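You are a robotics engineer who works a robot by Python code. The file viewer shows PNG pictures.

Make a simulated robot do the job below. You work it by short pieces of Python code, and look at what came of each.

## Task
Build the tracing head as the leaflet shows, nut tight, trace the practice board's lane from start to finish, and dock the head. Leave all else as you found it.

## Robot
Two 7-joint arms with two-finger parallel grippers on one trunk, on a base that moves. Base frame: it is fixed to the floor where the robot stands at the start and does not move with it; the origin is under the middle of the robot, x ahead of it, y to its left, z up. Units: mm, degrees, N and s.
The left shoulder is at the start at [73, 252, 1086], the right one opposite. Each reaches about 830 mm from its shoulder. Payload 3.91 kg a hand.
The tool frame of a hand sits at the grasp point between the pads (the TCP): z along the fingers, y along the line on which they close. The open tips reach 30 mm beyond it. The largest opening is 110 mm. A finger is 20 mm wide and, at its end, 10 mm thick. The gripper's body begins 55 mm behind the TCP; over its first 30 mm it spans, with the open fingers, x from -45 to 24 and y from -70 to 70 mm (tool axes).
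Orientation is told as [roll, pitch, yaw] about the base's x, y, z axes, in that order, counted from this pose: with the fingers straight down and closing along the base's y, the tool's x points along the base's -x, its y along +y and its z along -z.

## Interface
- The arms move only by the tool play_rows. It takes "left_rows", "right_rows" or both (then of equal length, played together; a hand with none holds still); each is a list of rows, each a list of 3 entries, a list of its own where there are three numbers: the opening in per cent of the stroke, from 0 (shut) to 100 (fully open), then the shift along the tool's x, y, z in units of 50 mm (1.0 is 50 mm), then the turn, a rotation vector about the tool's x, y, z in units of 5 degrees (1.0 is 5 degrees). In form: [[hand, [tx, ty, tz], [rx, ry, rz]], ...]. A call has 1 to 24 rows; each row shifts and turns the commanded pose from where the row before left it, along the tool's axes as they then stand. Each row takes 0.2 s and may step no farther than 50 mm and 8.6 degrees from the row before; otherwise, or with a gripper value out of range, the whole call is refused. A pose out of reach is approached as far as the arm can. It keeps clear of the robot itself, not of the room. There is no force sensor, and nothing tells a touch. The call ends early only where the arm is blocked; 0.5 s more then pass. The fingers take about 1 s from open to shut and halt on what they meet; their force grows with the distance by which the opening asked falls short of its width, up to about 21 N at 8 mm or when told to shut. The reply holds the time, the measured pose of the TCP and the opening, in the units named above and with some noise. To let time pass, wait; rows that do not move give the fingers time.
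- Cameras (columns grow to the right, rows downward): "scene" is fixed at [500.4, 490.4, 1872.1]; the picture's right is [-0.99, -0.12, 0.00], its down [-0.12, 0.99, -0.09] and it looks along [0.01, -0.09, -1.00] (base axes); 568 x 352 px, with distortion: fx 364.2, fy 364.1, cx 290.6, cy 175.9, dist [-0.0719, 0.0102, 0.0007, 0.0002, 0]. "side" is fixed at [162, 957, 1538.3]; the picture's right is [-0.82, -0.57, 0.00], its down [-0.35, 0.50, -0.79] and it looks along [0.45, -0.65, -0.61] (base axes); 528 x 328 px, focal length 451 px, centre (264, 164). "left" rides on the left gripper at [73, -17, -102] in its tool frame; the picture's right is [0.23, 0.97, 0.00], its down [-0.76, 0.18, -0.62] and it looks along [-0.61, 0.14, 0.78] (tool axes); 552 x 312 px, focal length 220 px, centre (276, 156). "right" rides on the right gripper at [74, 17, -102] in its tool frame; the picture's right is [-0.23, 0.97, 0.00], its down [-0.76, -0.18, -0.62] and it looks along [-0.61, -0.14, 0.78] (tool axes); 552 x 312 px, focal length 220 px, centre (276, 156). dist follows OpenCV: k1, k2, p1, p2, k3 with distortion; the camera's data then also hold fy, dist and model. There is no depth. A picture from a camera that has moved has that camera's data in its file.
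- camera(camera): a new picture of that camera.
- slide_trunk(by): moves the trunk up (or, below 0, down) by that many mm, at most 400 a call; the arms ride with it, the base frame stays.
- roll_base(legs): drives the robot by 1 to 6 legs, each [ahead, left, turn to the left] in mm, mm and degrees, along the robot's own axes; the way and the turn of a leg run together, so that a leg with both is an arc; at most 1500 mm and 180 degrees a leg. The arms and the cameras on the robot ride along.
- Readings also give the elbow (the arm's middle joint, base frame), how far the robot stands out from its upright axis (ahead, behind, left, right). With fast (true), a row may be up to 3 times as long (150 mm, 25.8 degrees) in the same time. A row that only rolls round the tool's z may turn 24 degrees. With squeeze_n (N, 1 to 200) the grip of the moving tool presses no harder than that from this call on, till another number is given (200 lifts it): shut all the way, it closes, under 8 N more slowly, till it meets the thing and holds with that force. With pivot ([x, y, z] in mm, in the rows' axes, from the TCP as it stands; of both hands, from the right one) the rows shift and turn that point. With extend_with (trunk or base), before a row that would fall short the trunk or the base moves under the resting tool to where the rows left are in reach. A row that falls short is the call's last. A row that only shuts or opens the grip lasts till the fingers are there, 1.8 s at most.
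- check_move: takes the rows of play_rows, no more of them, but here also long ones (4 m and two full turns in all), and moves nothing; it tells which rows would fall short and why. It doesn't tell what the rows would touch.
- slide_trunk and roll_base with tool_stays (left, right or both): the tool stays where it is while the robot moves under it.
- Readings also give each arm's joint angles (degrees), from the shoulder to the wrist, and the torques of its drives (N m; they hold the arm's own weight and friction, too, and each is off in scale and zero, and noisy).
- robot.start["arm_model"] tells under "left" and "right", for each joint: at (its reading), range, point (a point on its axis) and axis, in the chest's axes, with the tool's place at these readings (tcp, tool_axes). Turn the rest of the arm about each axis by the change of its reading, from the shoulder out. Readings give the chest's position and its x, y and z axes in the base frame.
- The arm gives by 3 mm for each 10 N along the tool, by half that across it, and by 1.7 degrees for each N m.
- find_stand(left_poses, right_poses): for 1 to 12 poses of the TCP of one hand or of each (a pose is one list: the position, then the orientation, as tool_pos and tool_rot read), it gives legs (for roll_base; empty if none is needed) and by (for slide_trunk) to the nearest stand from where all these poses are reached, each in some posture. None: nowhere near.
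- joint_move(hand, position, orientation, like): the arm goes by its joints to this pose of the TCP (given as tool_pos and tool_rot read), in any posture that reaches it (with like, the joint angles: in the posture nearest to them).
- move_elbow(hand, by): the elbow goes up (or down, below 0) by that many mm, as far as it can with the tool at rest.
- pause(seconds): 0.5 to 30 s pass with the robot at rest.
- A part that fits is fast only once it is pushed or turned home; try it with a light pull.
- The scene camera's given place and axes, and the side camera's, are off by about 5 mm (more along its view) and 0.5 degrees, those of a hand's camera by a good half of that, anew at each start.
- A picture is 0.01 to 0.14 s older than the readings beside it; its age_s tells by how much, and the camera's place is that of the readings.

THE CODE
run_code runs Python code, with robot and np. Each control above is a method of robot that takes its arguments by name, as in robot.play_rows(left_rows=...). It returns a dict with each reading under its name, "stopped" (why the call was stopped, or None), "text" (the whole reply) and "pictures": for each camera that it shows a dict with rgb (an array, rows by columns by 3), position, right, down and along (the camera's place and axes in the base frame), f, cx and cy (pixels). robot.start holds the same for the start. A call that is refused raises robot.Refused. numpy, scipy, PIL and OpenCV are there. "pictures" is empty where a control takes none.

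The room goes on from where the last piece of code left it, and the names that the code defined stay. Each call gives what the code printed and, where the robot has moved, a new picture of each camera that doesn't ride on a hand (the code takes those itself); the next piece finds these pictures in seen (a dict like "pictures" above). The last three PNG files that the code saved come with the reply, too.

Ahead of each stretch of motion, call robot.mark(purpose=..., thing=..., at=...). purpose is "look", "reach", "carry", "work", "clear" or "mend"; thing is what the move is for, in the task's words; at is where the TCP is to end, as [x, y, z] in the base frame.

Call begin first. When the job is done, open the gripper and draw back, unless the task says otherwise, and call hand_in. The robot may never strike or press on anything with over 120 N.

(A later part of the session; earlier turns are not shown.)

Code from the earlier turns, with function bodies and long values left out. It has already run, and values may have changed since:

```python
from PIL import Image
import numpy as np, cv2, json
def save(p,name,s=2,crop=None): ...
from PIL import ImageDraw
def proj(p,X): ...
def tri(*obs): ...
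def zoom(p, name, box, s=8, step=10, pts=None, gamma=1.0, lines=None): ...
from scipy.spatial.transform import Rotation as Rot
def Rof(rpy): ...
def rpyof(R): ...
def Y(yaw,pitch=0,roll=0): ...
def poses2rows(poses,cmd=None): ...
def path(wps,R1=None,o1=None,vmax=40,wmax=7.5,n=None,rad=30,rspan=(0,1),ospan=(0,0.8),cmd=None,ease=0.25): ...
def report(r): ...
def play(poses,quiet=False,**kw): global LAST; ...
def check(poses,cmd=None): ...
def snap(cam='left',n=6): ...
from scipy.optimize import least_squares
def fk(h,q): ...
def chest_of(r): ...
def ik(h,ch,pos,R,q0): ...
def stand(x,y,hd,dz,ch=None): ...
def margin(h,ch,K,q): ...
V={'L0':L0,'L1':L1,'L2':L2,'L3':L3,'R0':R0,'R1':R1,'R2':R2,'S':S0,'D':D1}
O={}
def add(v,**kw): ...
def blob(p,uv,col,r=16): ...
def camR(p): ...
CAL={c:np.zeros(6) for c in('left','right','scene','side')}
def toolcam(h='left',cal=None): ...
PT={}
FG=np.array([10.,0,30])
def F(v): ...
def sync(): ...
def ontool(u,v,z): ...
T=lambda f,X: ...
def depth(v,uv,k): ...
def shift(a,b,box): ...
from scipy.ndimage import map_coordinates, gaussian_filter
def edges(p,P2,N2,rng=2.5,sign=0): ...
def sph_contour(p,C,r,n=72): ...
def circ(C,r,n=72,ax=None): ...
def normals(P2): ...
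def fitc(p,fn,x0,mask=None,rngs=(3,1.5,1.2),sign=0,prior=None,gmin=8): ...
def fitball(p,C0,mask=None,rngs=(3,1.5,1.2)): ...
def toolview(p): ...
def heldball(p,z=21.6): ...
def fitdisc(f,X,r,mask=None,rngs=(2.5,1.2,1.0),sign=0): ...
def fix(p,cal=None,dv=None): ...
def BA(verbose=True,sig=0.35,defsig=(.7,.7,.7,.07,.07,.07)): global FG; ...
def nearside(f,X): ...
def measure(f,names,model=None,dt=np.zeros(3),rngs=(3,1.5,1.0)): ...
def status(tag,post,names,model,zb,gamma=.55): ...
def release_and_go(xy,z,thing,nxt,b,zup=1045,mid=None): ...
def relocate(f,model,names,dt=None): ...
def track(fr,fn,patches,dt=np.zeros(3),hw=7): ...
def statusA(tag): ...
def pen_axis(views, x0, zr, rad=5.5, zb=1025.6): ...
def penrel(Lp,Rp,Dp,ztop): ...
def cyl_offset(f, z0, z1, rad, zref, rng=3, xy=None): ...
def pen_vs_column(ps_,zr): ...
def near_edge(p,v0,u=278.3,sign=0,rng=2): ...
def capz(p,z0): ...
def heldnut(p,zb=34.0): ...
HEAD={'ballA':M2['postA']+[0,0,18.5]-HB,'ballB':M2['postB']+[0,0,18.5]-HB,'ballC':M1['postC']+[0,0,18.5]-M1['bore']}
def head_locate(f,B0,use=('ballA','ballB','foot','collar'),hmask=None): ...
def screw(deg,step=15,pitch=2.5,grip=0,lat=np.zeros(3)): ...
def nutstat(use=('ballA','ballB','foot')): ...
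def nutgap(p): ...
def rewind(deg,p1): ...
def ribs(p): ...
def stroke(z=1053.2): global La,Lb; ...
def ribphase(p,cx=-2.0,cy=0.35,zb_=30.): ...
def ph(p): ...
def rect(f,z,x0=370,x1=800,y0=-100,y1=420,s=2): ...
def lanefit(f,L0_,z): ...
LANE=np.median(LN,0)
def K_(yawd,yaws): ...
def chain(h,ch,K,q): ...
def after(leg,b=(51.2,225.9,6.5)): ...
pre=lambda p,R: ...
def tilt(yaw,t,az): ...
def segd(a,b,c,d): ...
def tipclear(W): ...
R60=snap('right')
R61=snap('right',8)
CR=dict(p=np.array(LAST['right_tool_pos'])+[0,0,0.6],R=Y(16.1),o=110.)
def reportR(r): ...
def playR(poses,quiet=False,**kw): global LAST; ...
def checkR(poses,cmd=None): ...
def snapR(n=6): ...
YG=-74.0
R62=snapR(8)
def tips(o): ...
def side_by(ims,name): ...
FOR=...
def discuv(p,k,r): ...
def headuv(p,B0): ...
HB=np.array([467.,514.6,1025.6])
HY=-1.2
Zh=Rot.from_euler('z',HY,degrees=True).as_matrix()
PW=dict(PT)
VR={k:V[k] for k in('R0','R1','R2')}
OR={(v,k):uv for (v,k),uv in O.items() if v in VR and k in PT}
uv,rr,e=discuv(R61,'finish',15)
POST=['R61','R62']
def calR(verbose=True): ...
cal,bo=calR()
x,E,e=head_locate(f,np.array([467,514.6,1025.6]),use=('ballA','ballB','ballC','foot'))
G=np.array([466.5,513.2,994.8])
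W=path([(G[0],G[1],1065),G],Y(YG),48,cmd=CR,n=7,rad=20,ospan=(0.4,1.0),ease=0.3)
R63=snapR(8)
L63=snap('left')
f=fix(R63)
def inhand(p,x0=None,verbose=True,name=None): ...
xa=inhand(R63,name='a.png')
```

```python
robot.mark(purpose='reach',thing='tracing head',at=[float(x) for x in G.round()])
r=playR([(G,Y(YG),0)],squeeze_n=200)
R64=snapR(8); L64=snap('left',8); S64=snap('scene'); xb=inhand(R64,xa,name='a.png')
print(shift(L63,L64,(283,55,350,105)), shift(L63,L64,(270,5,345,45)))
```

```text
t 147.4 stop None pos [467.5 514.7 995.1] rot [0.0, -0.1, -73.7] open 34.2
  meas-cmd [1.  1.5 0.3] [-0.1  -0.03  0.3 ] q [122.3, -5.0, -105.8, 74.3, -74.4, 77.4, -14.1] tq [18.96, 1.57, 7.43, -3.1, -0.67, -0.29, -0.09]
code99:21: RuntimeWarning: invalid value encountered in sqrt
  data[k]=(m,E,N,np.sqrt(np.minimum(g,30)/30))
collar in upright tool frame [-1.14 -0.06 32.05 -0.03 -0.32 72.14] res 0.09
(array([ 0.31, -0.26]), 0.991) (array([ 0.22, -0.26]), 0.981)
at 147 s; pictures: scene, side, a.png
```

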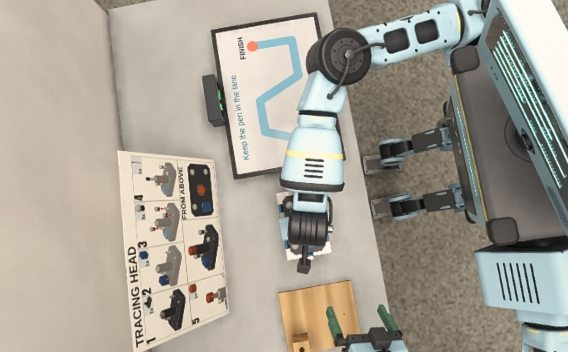

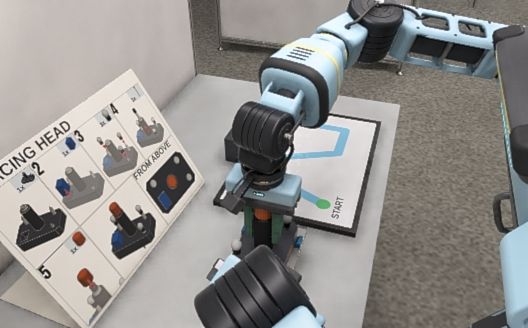

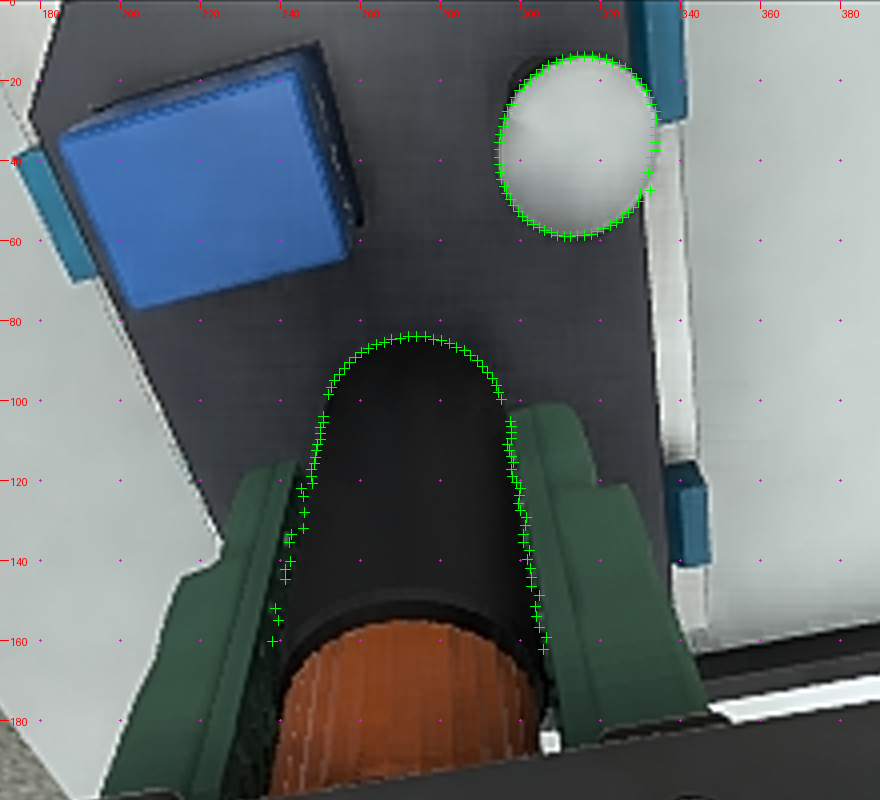

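```python
UP=G+[0,0,75]
robot.mark(purpose='carry',thing='tracing head',at=[float(x) for x in UP.round()])
r=playR(path([UP],cmd=CR,n=8,ease=0.4))
R65=snapR(8); L65=snap('left',8); D65=snap('side',8); xc=inhand(R65,xb)
save(R65,'a.png',2); zoom(L65,'b.png',(230,0,400,200),5,20); zoom(D65,'c.png',(200,150,340,280),6,20)
print(shift(R64,R65,(190,15,255,80)),shift(R64,R65,(290,10,330,62)),shift(R64,R65,(255,140,295,170)))
```

```text
t 149.4 stop None pos [ 467.9  515.1 1070.2] rot [0.0, -0.1, -73.8] open 34.2
  meas-cmd [1.4 1.9 0.4] [-0.1  -0.03  0.2 ] q [128.3, -4.5, -100.5, 72.7, -70.0, 84.4, -15.4] tq [20.54, 1.4, 9.09, -3.45, -0.19, -0.05, -0.13]
collar in upright tool frame [-1.18 -0.13 31.7  -0.   -0.39 72.11] res 0.16
(array([ 0.32, -0.05]), 0.962) (array([-0.37,  0.06]), 0.977) (array([-0.06, -0.22]), 0.983)
at 149 s; pictures: scene, side, a.png, b.png, c.png
```

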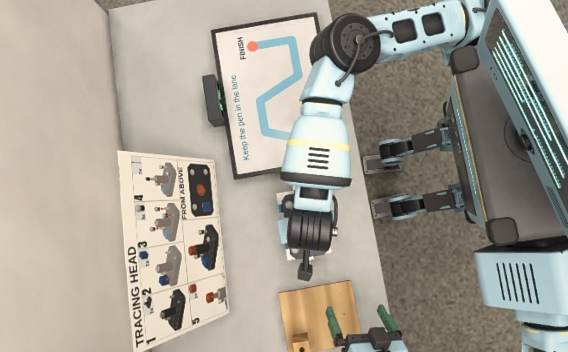

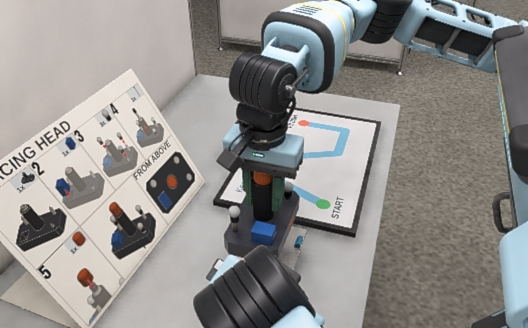

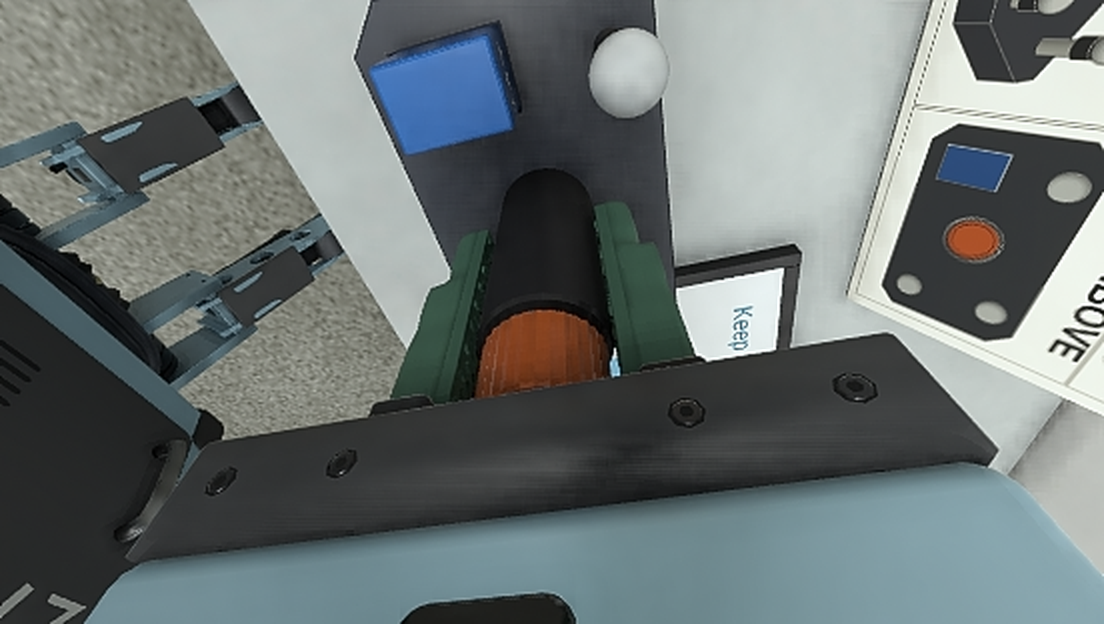

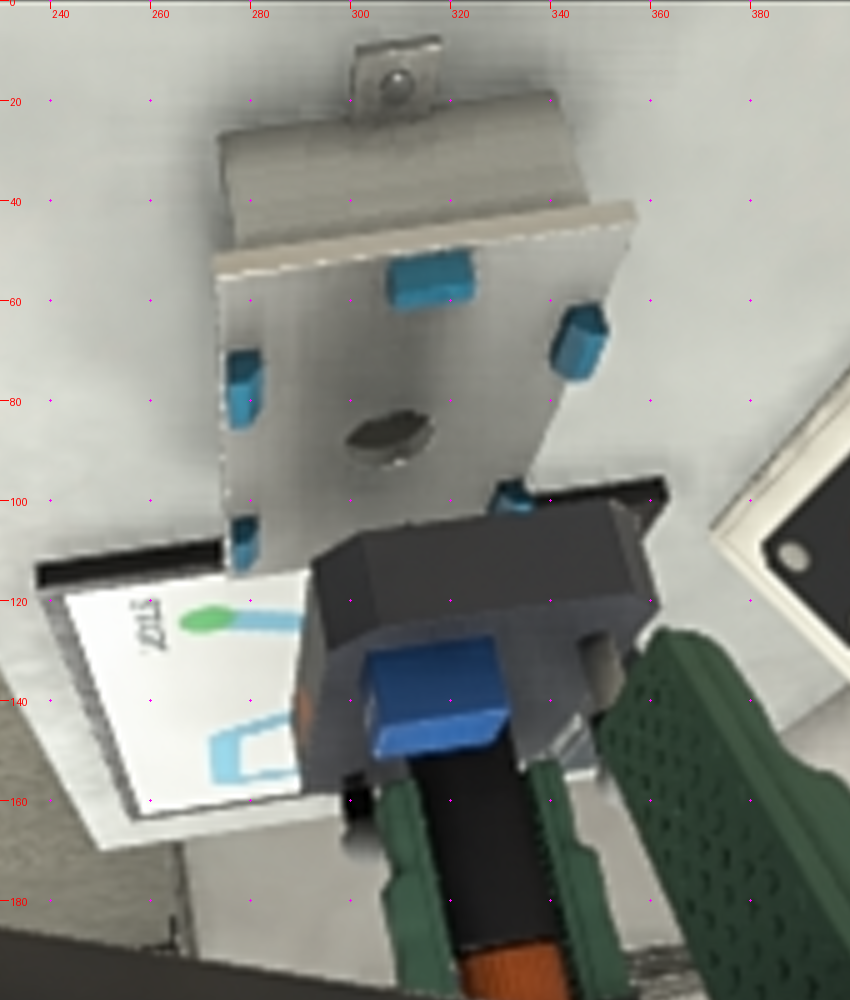

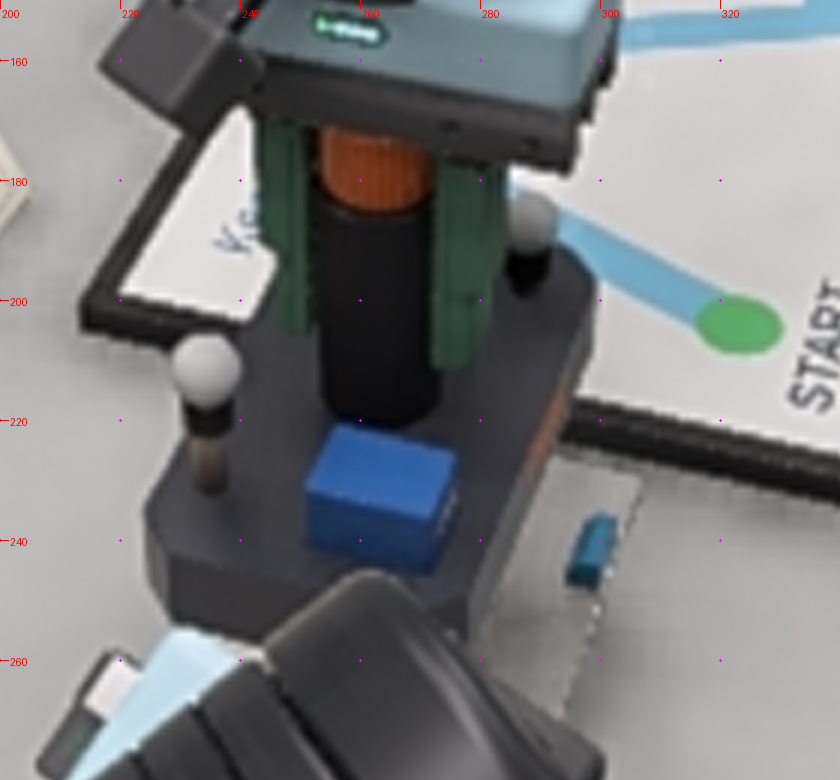

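```python
f=fix(L65)
# tie the left camera to the dock
hole,rr,E,e=fitdisc(f,np.array([469,512,914.5]),11,rngs=(3,1.5,1.0)); print('hole',hole.round(2),rr,e)
zs=np.arange(935,956,5.); print([(z,proj(f,[hole[0],hole[1],z])[0].round(1).tolist()) for z in zs])
zoom(L65,'a.png',(295,76,330,114),24,5,gamma=0.8)
zoom(L65,'b.png',(295,76,330,114),24,5,pts=np.r_[E,proj(f,[[hole[0],hole[1],z] for z in zs])])
print(f['position'], {k:proj(f,PT[k])[0].round(1) for k in('dk2','dk3','start','finish','bd1','bd2')})
```

```text
hole [467.13 514.15 914.5 ] 15.300627309492626 0.11012188315627242
[(np.float64(935.0), [310.2, 98.2]), (np.float64(940.0), [310.7, 100.8]), (np.float64(945.0), [311.3, 103.3]), (np.float64(950.0), [311.9, 105.9]), (np.float64(955.0), [312.5, 108.6])]
[ 293.85160616  806.63388919 1129.42892996] {'dk2': array([273. ,  55.3]), 'dk3': array([357.2,  43.6]), 'start': array([271. , 124.3]), 'finish': array([303.3, 152.8]), 'bd1': array([242.2, 119.3]), 'bd2': array([357.5, 102.4])}
at 149 s; pictures: a.png, b.png
```

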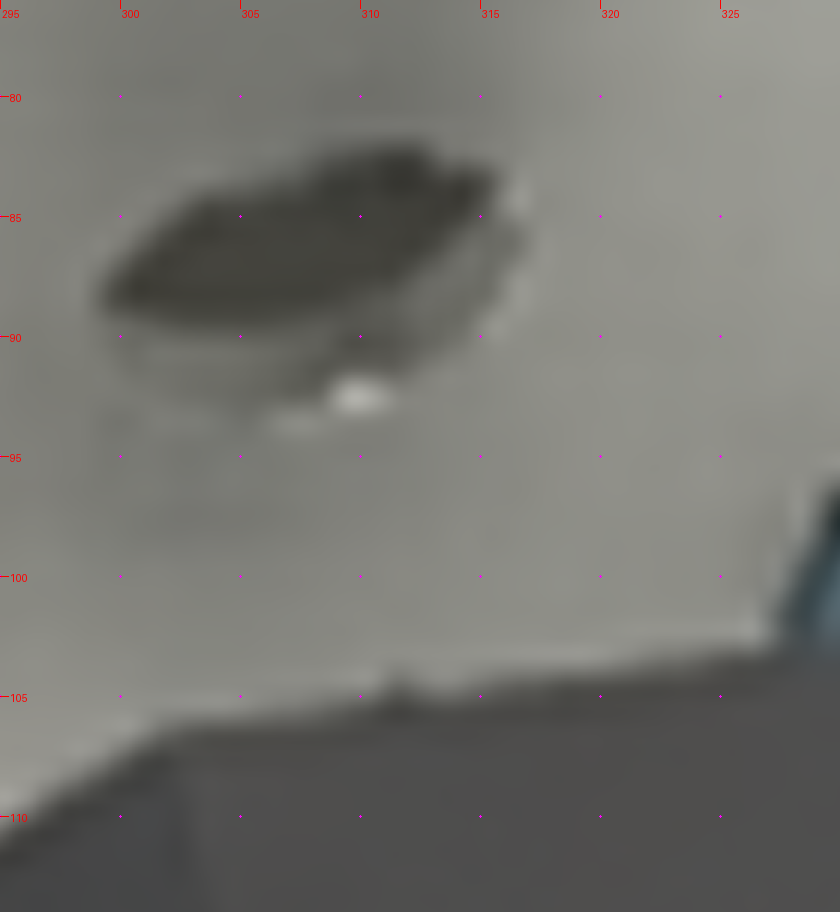

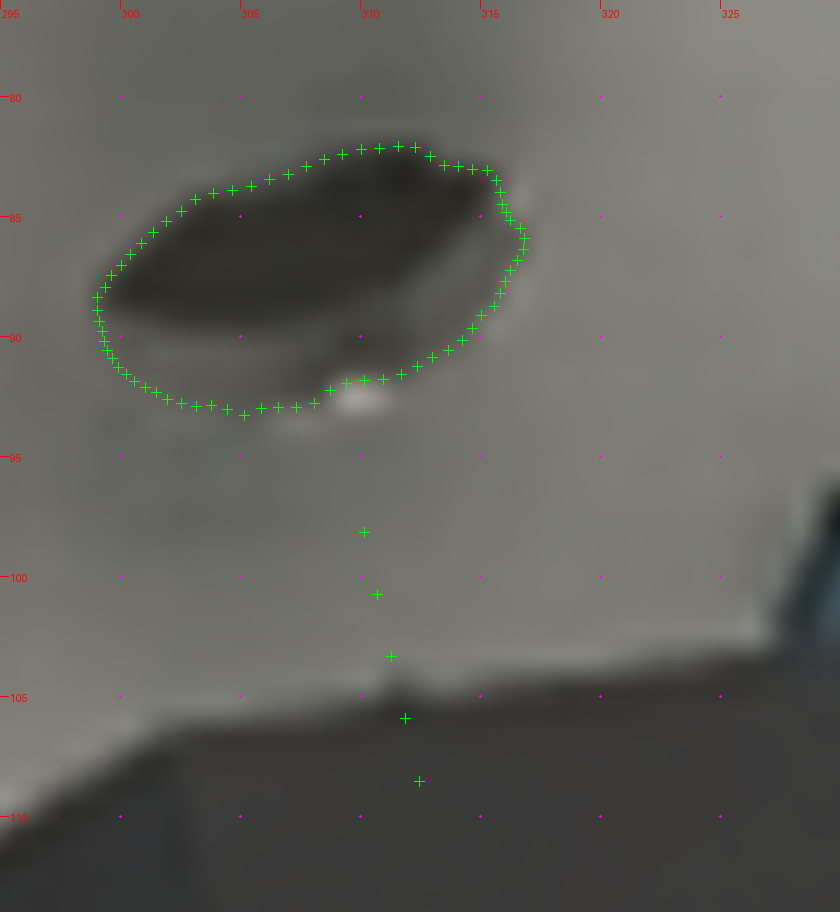

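```python
OFF=np.array([0.6,1.3]); LC=LANE-OFF
H0=np.r_[LC[0],1000.0]
W=path([(465.5,370,UP[2]),(LC[0][0],LC[0][1],1035),H0],cmd=CR,n=13,rad=50,ease=0.3)
print(np.array([w[0] for w in W]).round(1))
robot.mark(purpose='carry',thing='tracing head',at=[float(x) for x in H0.round()])
r=playR(W)
R66=snapR(10); L66=snap('left',10); D66=snap('side',8); xd=inhand(R66,xc)
save(R66,'a.png',2); zoom(L66,'b.png',(235,95,365,175),8,20); zoom(D66,'c.png',(200,90,400,250),5,20)
```

```text
[[ 466.5  509.5 1069.8]
 [ 466.4  498.6 1069.8]
 [ 466.3  480.3 1069.8]
 [ 466.1  454.8 1069.8]
 [ 465.9  426.4 1069.8]
 [ 465.7  398.  1068.9]
 [ 465.5  369.9 1065. ]
 [ 465.3  342.4 1057.7]
 [ 465.2  316.3 1046.6]
 [ 465.1  296.8 1030.4]
 [ 465.   288.5 1014.3]
 [ 465.   286.6 1003.6]
 [ 465.   286.5 1000. ]]
t 152.4 stop None pos [464.  287.3 998.7] rot [-0.1, -0.1, -73.8] open 34.2
  meas-cmd [-1.03  0.78 -1.3 ] [-0.12  0.07  0.2 ] q [128.2, 33.9, -109.6, 118.1, -81.8, 75.1, -9.4] tq [18.06, -1.55, 9.56, -1.71, -0.14, -0.03, -0.05]
collar in upright tool frame [-1.13 -0.1  31.3  -0.05 -0.38 72.1 ] res 0.15
at 152 s; pictures: scene, side, a.png, b.png, c.png
```

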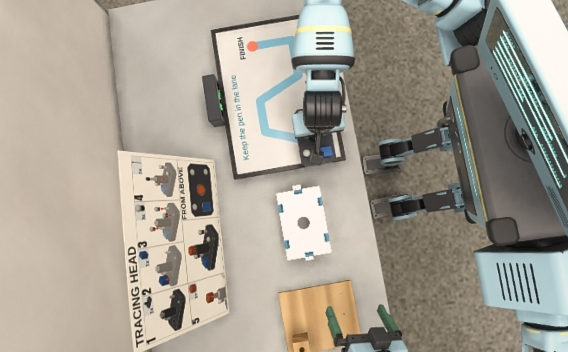

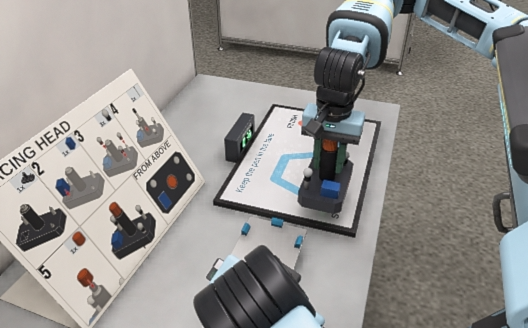

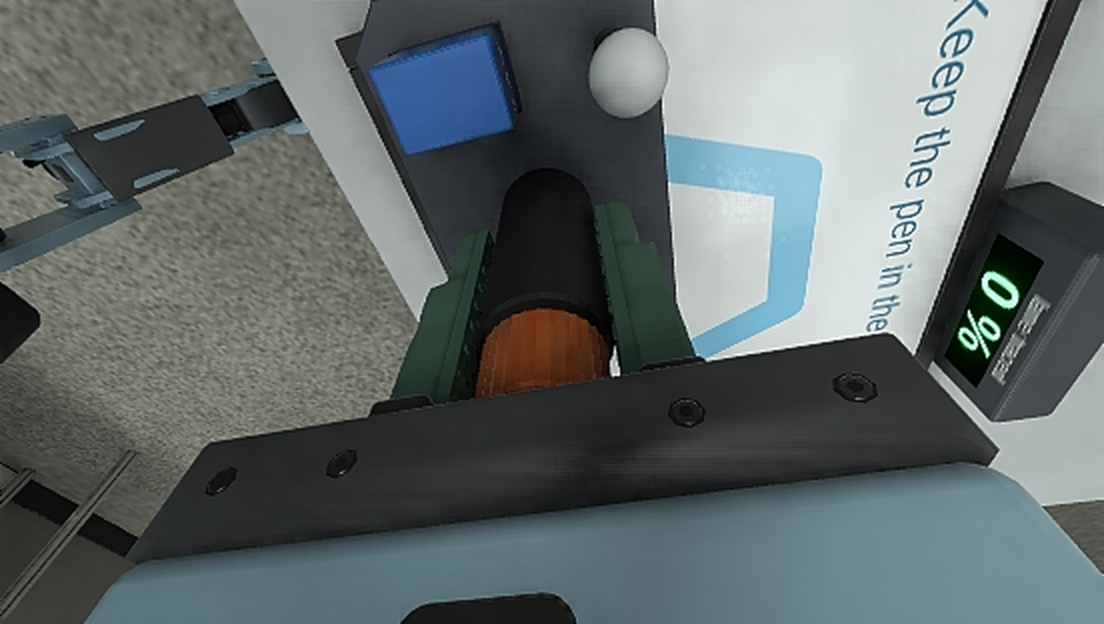

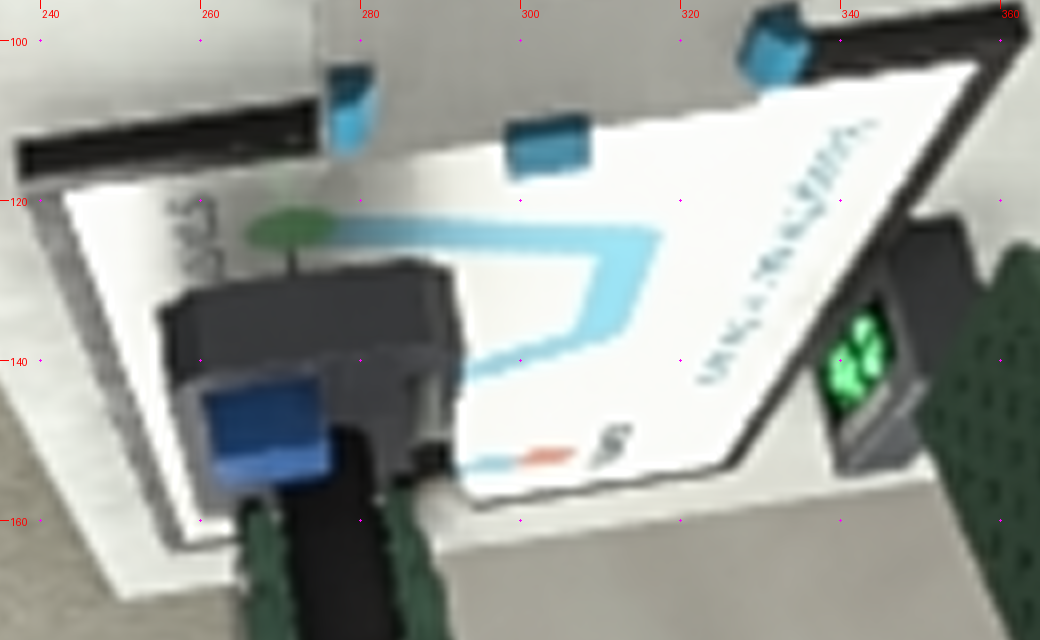

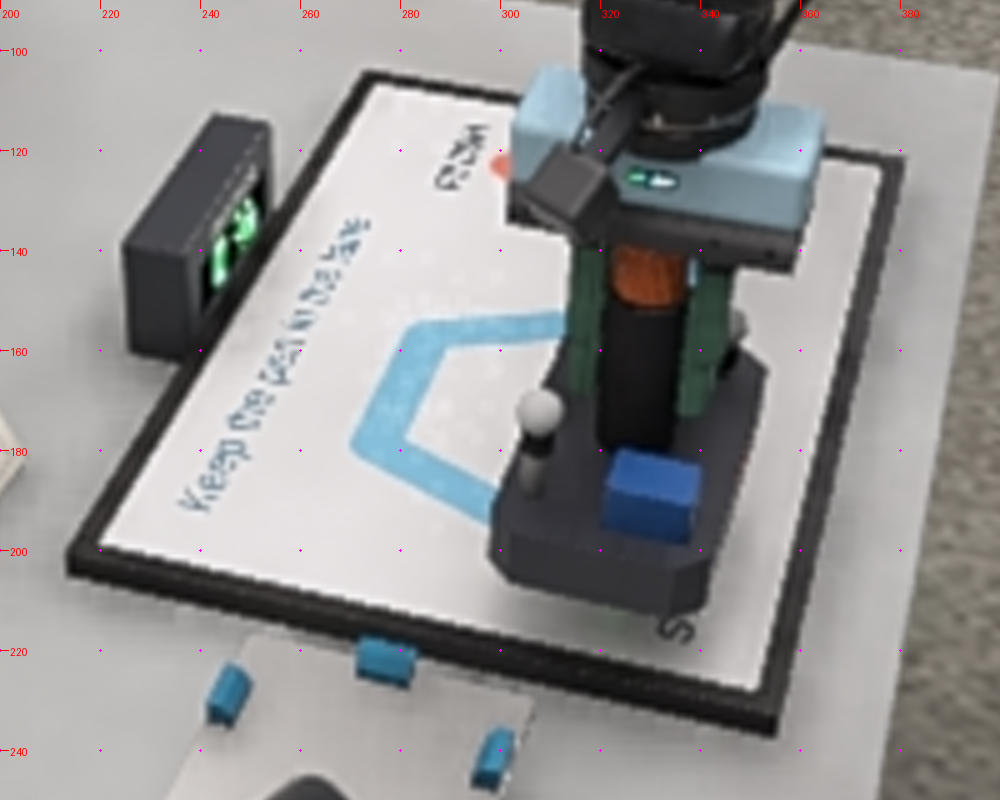

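```python
f=fix(R66); print(f['tp'].round(2))
def lanepts(Lx,hw=12,z=870.3,segs=range(5),m=16):
    P=[];N=[]
    for i in segs:
        a,b=Lx[i],Lx[i+1]; d=b-a; l=np.linalg.norm(d); n=np.array([-d[1],d[0]])/l
        for t in np.linspace(m/l,1-m/l,20):
            for s in(1,-1): P.append(np.r_[a+t*d+s*hw*n,z]); N.append(np.r_[s*n,0])
    return np.array(P),np.array(N)
HM=np.zeros((312,552),np.uint8)   # what the head and gripper hide in the right camera
cv2.fillPoly(HM,[np.array([(181,0),(172,28),(218,136),(196,146),(180,200),(102,216),(55,282),(0,312),(552,312),(552,270),(503,226),(448,162),(356,172),(341,130),(338,0)])],1)
def vis(q): 
    ok=(q[:,0]>4)&(q[:,0]<548)&(q[:,1]>4)&(q[:,1]<308); ii=np.clip(q.astype(int),0,[551,311]); return ok&(HM[ii[:,1],ii[:,0]]==0)
def laneloc(p,name=None):
    f=fix(p); P,N=lanepts(LANE); blue=dict(f); a=f['rgb']; blue['rgb']=np.repeat((a[...,2]-a[...,0])[...,None],3,2); x=np.array([0,0,0,0.])
    for rng in(4,2,1.2):
        M=lambda x:P+x[:3]+x[3]*N
        q=proj(f,M(x)); n=proj(f,M(x)+N)-q; t=proj(f,M(x)+np.c_[-N[:,1],N[:,0],N[:,2]])-q; nn=np.c_[t[:,1],-t[:,0]]; nn*=np.sign(np.sum(nn*n,1))[:,None]; nn/=np.linalg.norm(nn,axis=1)[:,None]
        E,g=edges(blue,q,nn,rng,-1); m=vis(q)&(g>5)
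        s=least_squares(lambda x:np.r_[np.sum((proj(f,M(x))-E)*nn,1)[m]/.3,x[:2]/5,x[2]/1.5,x[3]/1.],x,loss='cauchy'); x=s.x
    if name: zoom(p,name,(0,0,552,312),2,1000,pts=E[m])
    print('lane shift (x,y,z,halfwidth)',x.round(2),'n',m.sum(),'res',round(np.median(np.abs(s.fun))*.3,2),'tcp',f['tp'].round(2),'=> tcp on the lane map',(f['tp']-x[:3]).round(2)); return x
laneloc(R66,'a.png')
zoom(L66,'b.png',(260,115,284,133),36,5,gamma=0.8)
```

```text
[465.08 288.07 998.57]
lane shift (x,y,z,halfwidth) [ 0.09  1.   -2.13  0.08] n 70 res 0.06 tcp [465.08 288.07 998.57] => tcp on the lane map [ 464.98  287.07 1000.7 ]
at 152 s; pictures: a.png, b.png
```

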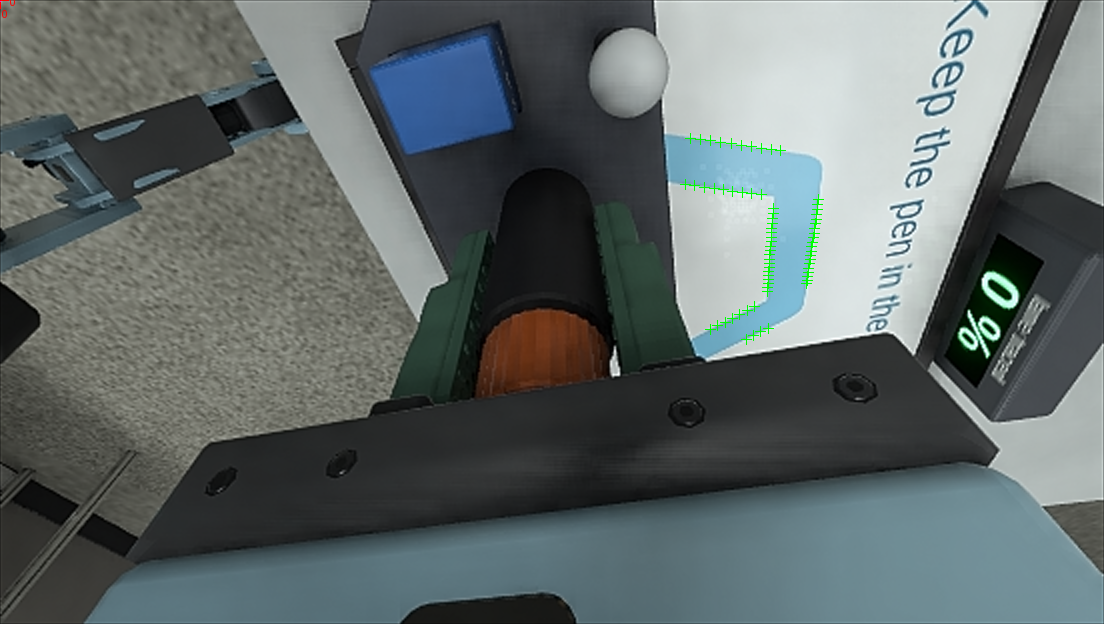

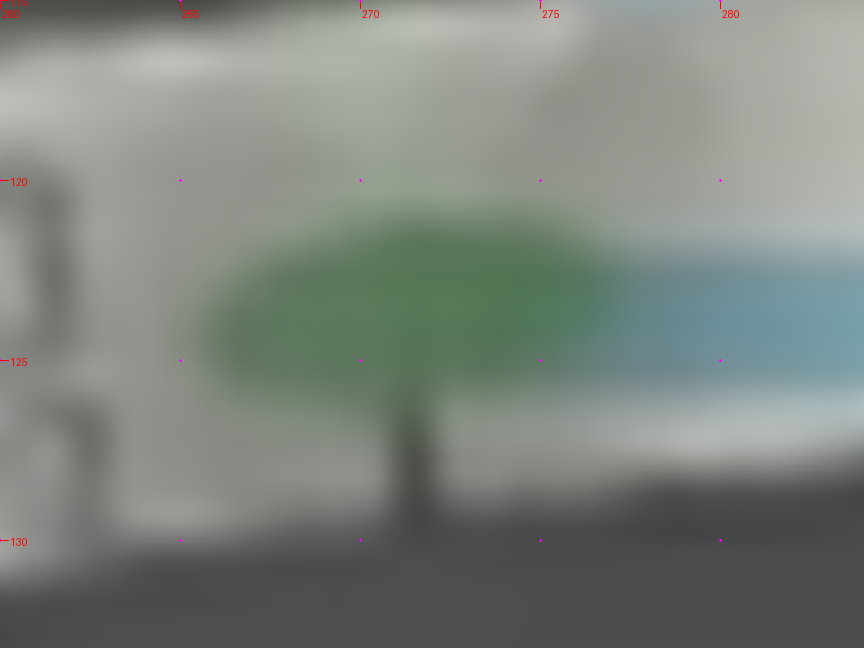

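```python
H1=np.r_[LC[0]+[0.2,0],991.5]
robot.mark(purpose='work',thing="practice board's lane",at=[float(x) for x in H1.round()])
r=playR(path([H1],cmd=CR,n=4,ease=0.4))
R67=snapR(10); L67=snap('left',10); xe=inhand(R67,xd); laneloc(R67)
def boardreg(a,b,verbose=True):
    """true shift of the right tool from picture a to b, by the board's print (turn as read)"""
    fa,fb=fix(a),fix(b); vv,uu=np.mgrid[5:300,5:547]; q=np.c_[uu.ravel()+.5,vv.ravel()+.5]; q=q[vis(q)]
    d=((q[:,0]-fa['cx'])/fa['f'])[:,None]*fa['right']+((q[:,1]-fa['cy'])/fa['f'])[:,None]*fa['down']+fa['along']; X=fa['position']+d*((870.3-fa['position'][2])/d[:,2])[:,None]
    u=(X[:,:2]-PT['bd1'][:2])@[0.959,0.284]; v=(X[:,:2]-PT['bd1'][:2])@[-0.284,0.959]; m=(u>4)&(u<287)&(v<-4)&(v>-416)&(d[:,2]<0); X=X[m]; q=q[m]
    hp=lambda im:(lambda g:cv2.GaussianBlur(g,(0,0),.8)-cv2.GaussianBlur(g,(0,0),3))(im[...,0].astype(np.float32))
    A,Bm=hp(a['rgb']),hp(b['rgb']); ta=map_coordinates(A,[q[:,1]-.5,q[:,0]-.5],order=1)
    m=vis(proj(fb,X)); X,ta=X[m],ta[m]
    def res(x):
        w=proj(fb,X-x[:3]); return np.r_[(x[3]*map_coordinates(Bm,[w[:,1]-.5,w[:,0]-.5],order=1)-ta)/3]
    s=least_squares(res,[0.01,0.01,0.01,1],loss='soft_l1',diff_step=None,x_scale=[1,1,1,.1]); sh=fb['tp']+s.x[:3]-fa['tp']
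    if verbose: print('true shift',sh.round(2),'commanded',(b['cp']-a['cp']).round(2),'short by',(sh-(b['cp']-a['cp'])).round(2),'n',len(X),'gain',s.x[3].round(2))
    return sh
boardreg(R66,R67)
save(R67,'a.png',2); zoom(L67,'b.png',(260,115,284,133),36,5,gamma=0.8)
print(shift(R66,R67,(190,15,255,80)),shift(R66,R67,(290,10,330,62)),shift(R66,R67,(255,140,295,170)))
print('left cam: head',shift(L66,L67,(256,132,290,158)),'board',shift(L66,L67,(300,105,345,150)))
```

```text
t 153.3 stop None pos [465.8 288.9 993.2] rot [0.0, 0.0, -73.8] open 34.2
  meas-cmd [0.57 2.38 1.7 ] [0.  0.  0.2] q [127.5, 33.8, -109.9, 117.9, -82.6, 74.6, -9.3] tq [15.15, -2.32, 7.78, -1.82, -0.3, -0.16, -0.12]
collar in upright tool frame [-1.08 -0.06 31.27 -0.04 -0.31 72.16] res 0.16
lane shift (x,y,z,halfwidth) [ 0.83  0.89 -1.97  0.13] n 68 res 0.07 tcp [465.9  288.12 992.65] => tcp on the lane map [465.07 287.23 994.62]
true shift [ 0.13  0.19 -6.76] commanded [ 0.2  0.  -8.5] short by [-0.07  0.19  1.74] n 23393 gain 1.03
(array([-0.3,  0.1]), 0.941) (array([-0.05, -0.04]), 0.999) (array([ 0.06, -0.19]), 0.992)
left cam: head (array([ 0.01, -2.45]), 0.987) board (array([0.1 , 0.18]), 0.994)
at 153 s; pictures: scene, side, a.png, b.png
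```

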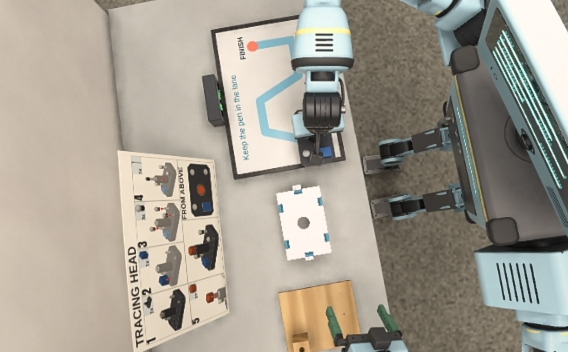

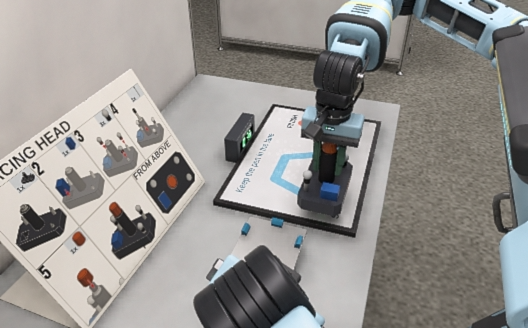

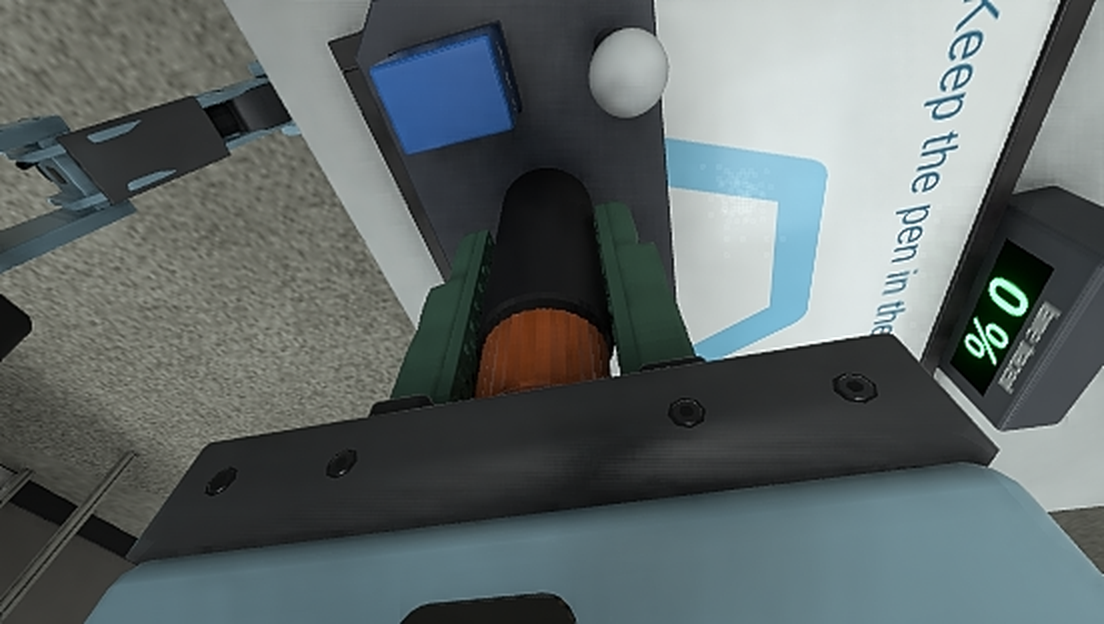

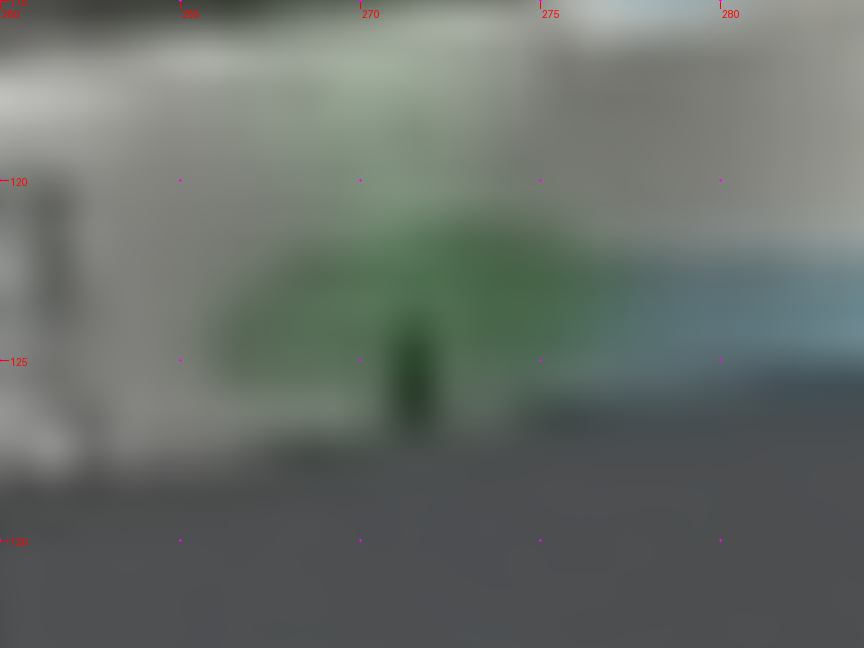

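```python
LC=LANE-np.array([0.3,1.0]); ZT=991.5
P1=np.r_[LC[1],ZT]
robot.mark(purpose='work',thing="practice board's lane",at=[float(x) for x in P1.round()])
r=playR(path([P1],cmd=CR,n=20,ease=0.15))
R68=snapR(10); L68=snap('left',10); xf=inhand(R68,xe); laneloc(R68); boardreg(R67,R68)
save(R68,'a.png',2); zoom(L68,'b.png',(235,95,365,175),8,20)
print(shift(R67,R68,(200,25,250,70)),shift(R67,R68,(290,10,330,62)),shift(R67,R68,(255,140,295,170)))
```

```text
t 157.8 stop None pos [599.5 276.7 992.8] rot [0.0, -0.1, -73.8] open 34.2
  meas-cmd [-0.45  1.53  1.3 ] [-0.1  -0.03  0.2 ] q [123.4, 32.3, -108.9, 90.9, -79.6, 78.0, -34.3] tq [20.53, -1.41, 8.81, -1.7, -0.26, -0.17, -0.08]
collar in upright tool frame [-1.1  -0.13 31.25  0.01 -0.32 72.14] res 0.12
lane shift (x,y,z,halfwidth) [ 0.17  2.41 -0.04  0.14] n 13 res 0.05 tcp [599.63 277.07 992.91] => tcp on the lane map [599.46 274.65 992.95]
true shift [134.12 -11.57   0.17] commanded [134.71 -11.35   0.  ] short by [-0.59 -0.22  0.17] n 3529 gain 1.16
(array([-0.09,  0.04]), 0.991) (array([-0.12,  0.11]), 0.975) (array([-0.08, -0.01]), 0.983)
at 158 s; pictures: scene, side, a.png, b.png
```

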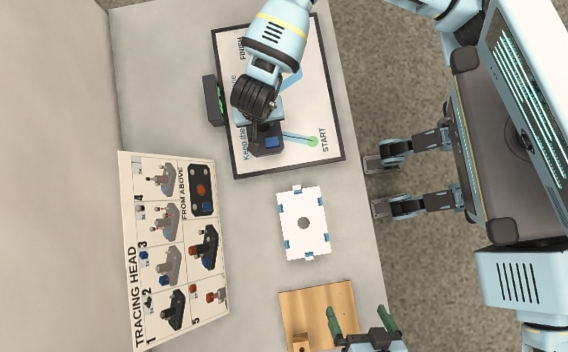

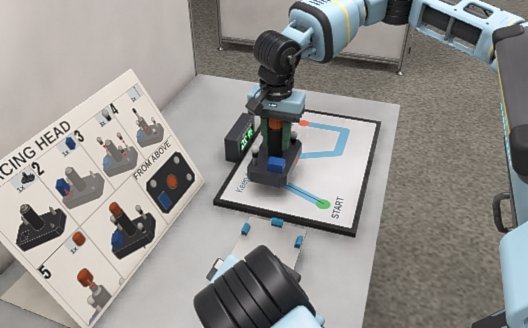

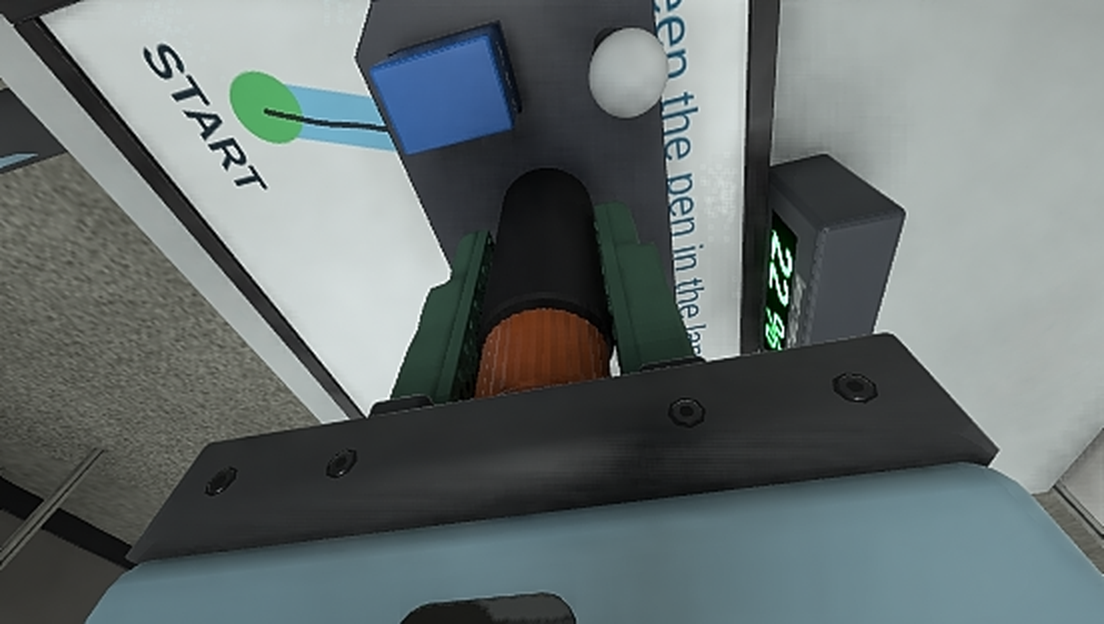

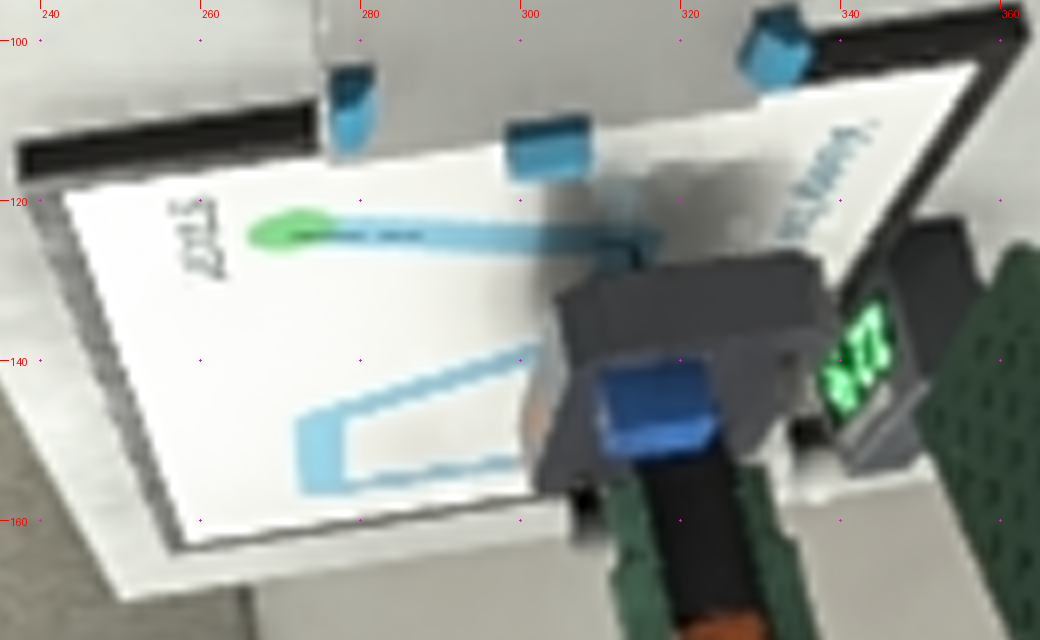

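```python
def showrect(p,name,x0=430,x1=700,y0=-40,y1=330,s=3):
    im=Image.fromarray(np.clip(rect(fix(p),870.3,x0,x1,y0,y1,s),0,255).astype(np.uint8)); d=ImageDraw.Draw(im)
    for x,y in LANE: d.ellipse([(x-x0)*s-2,(y-y0)*s-2,(x-x0)*s+2,(y-y0)*s+2],fill=(255,0,255))
    im.save(name); return im
showrect(R68,'c.png',430,620,240,330,6)
LC=LANE-np.array([0.0,0.0])
P2=np.r_[LC[2],ZT]
robot.mark(purpose='work',thing="practice board's lane",at=[float(x) for x in P2.round()])
r=playR(path([P2],cmd=CR,n=14,ease=0.2))
R69=snapR(10); L69=snap('left',10); xg=inhand(R69,xf); laneloc(R69); boardreg(R68,R69)
save(R69,'a.png',2); zoom(L69,'b.png',(235,95,365,175),8,20)
print(shift(R67,R69,(200,25,250,70)),shift(R67,R69,(290,10,330,62)),shift(R67,R69,(255,140,295,170)))
```

```text
t 160.8 stop None pos [626.  190.2 992.2] rot [-0.1, 0.3, -73.7] open 34.2
  meas-cmd [-0.4   1.72  0.7 ] [0.26 0.18 0.3 ] q [124.1, 43.8, -110.0, 92.0, -80.5, 78.7, -44.3] tq [16.69, -1.63, 6.95, -2.08, -0.81, 0.35, -0.09]
collar in upright tool frame [-0.94 -0.19 30.96  0.01  0.19 72.05] res 0.09
lane shift (x,y,z,halfwidth) [ 0.14  2.12 -0.11  0.1 ] n 10 res 0.01 tcp [627.03 190.5  991.91] => tcp on the lane map [626.88 188.38 992.03]
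true shift [ 26.58 -86.61  -1.58] commanded [ 26.45 -86.7    0.  ] short by [ 0.13  0.08 -1.58] n 7169 gain 1.0
(array([-0.5, -0.8]), 0.971) (array([-0.18, -0.35]), 0.971) (array([-0.27,  0.49]), 0.951)
at 161 s; pictures: scene, side, c.png, a.png, b.png
```

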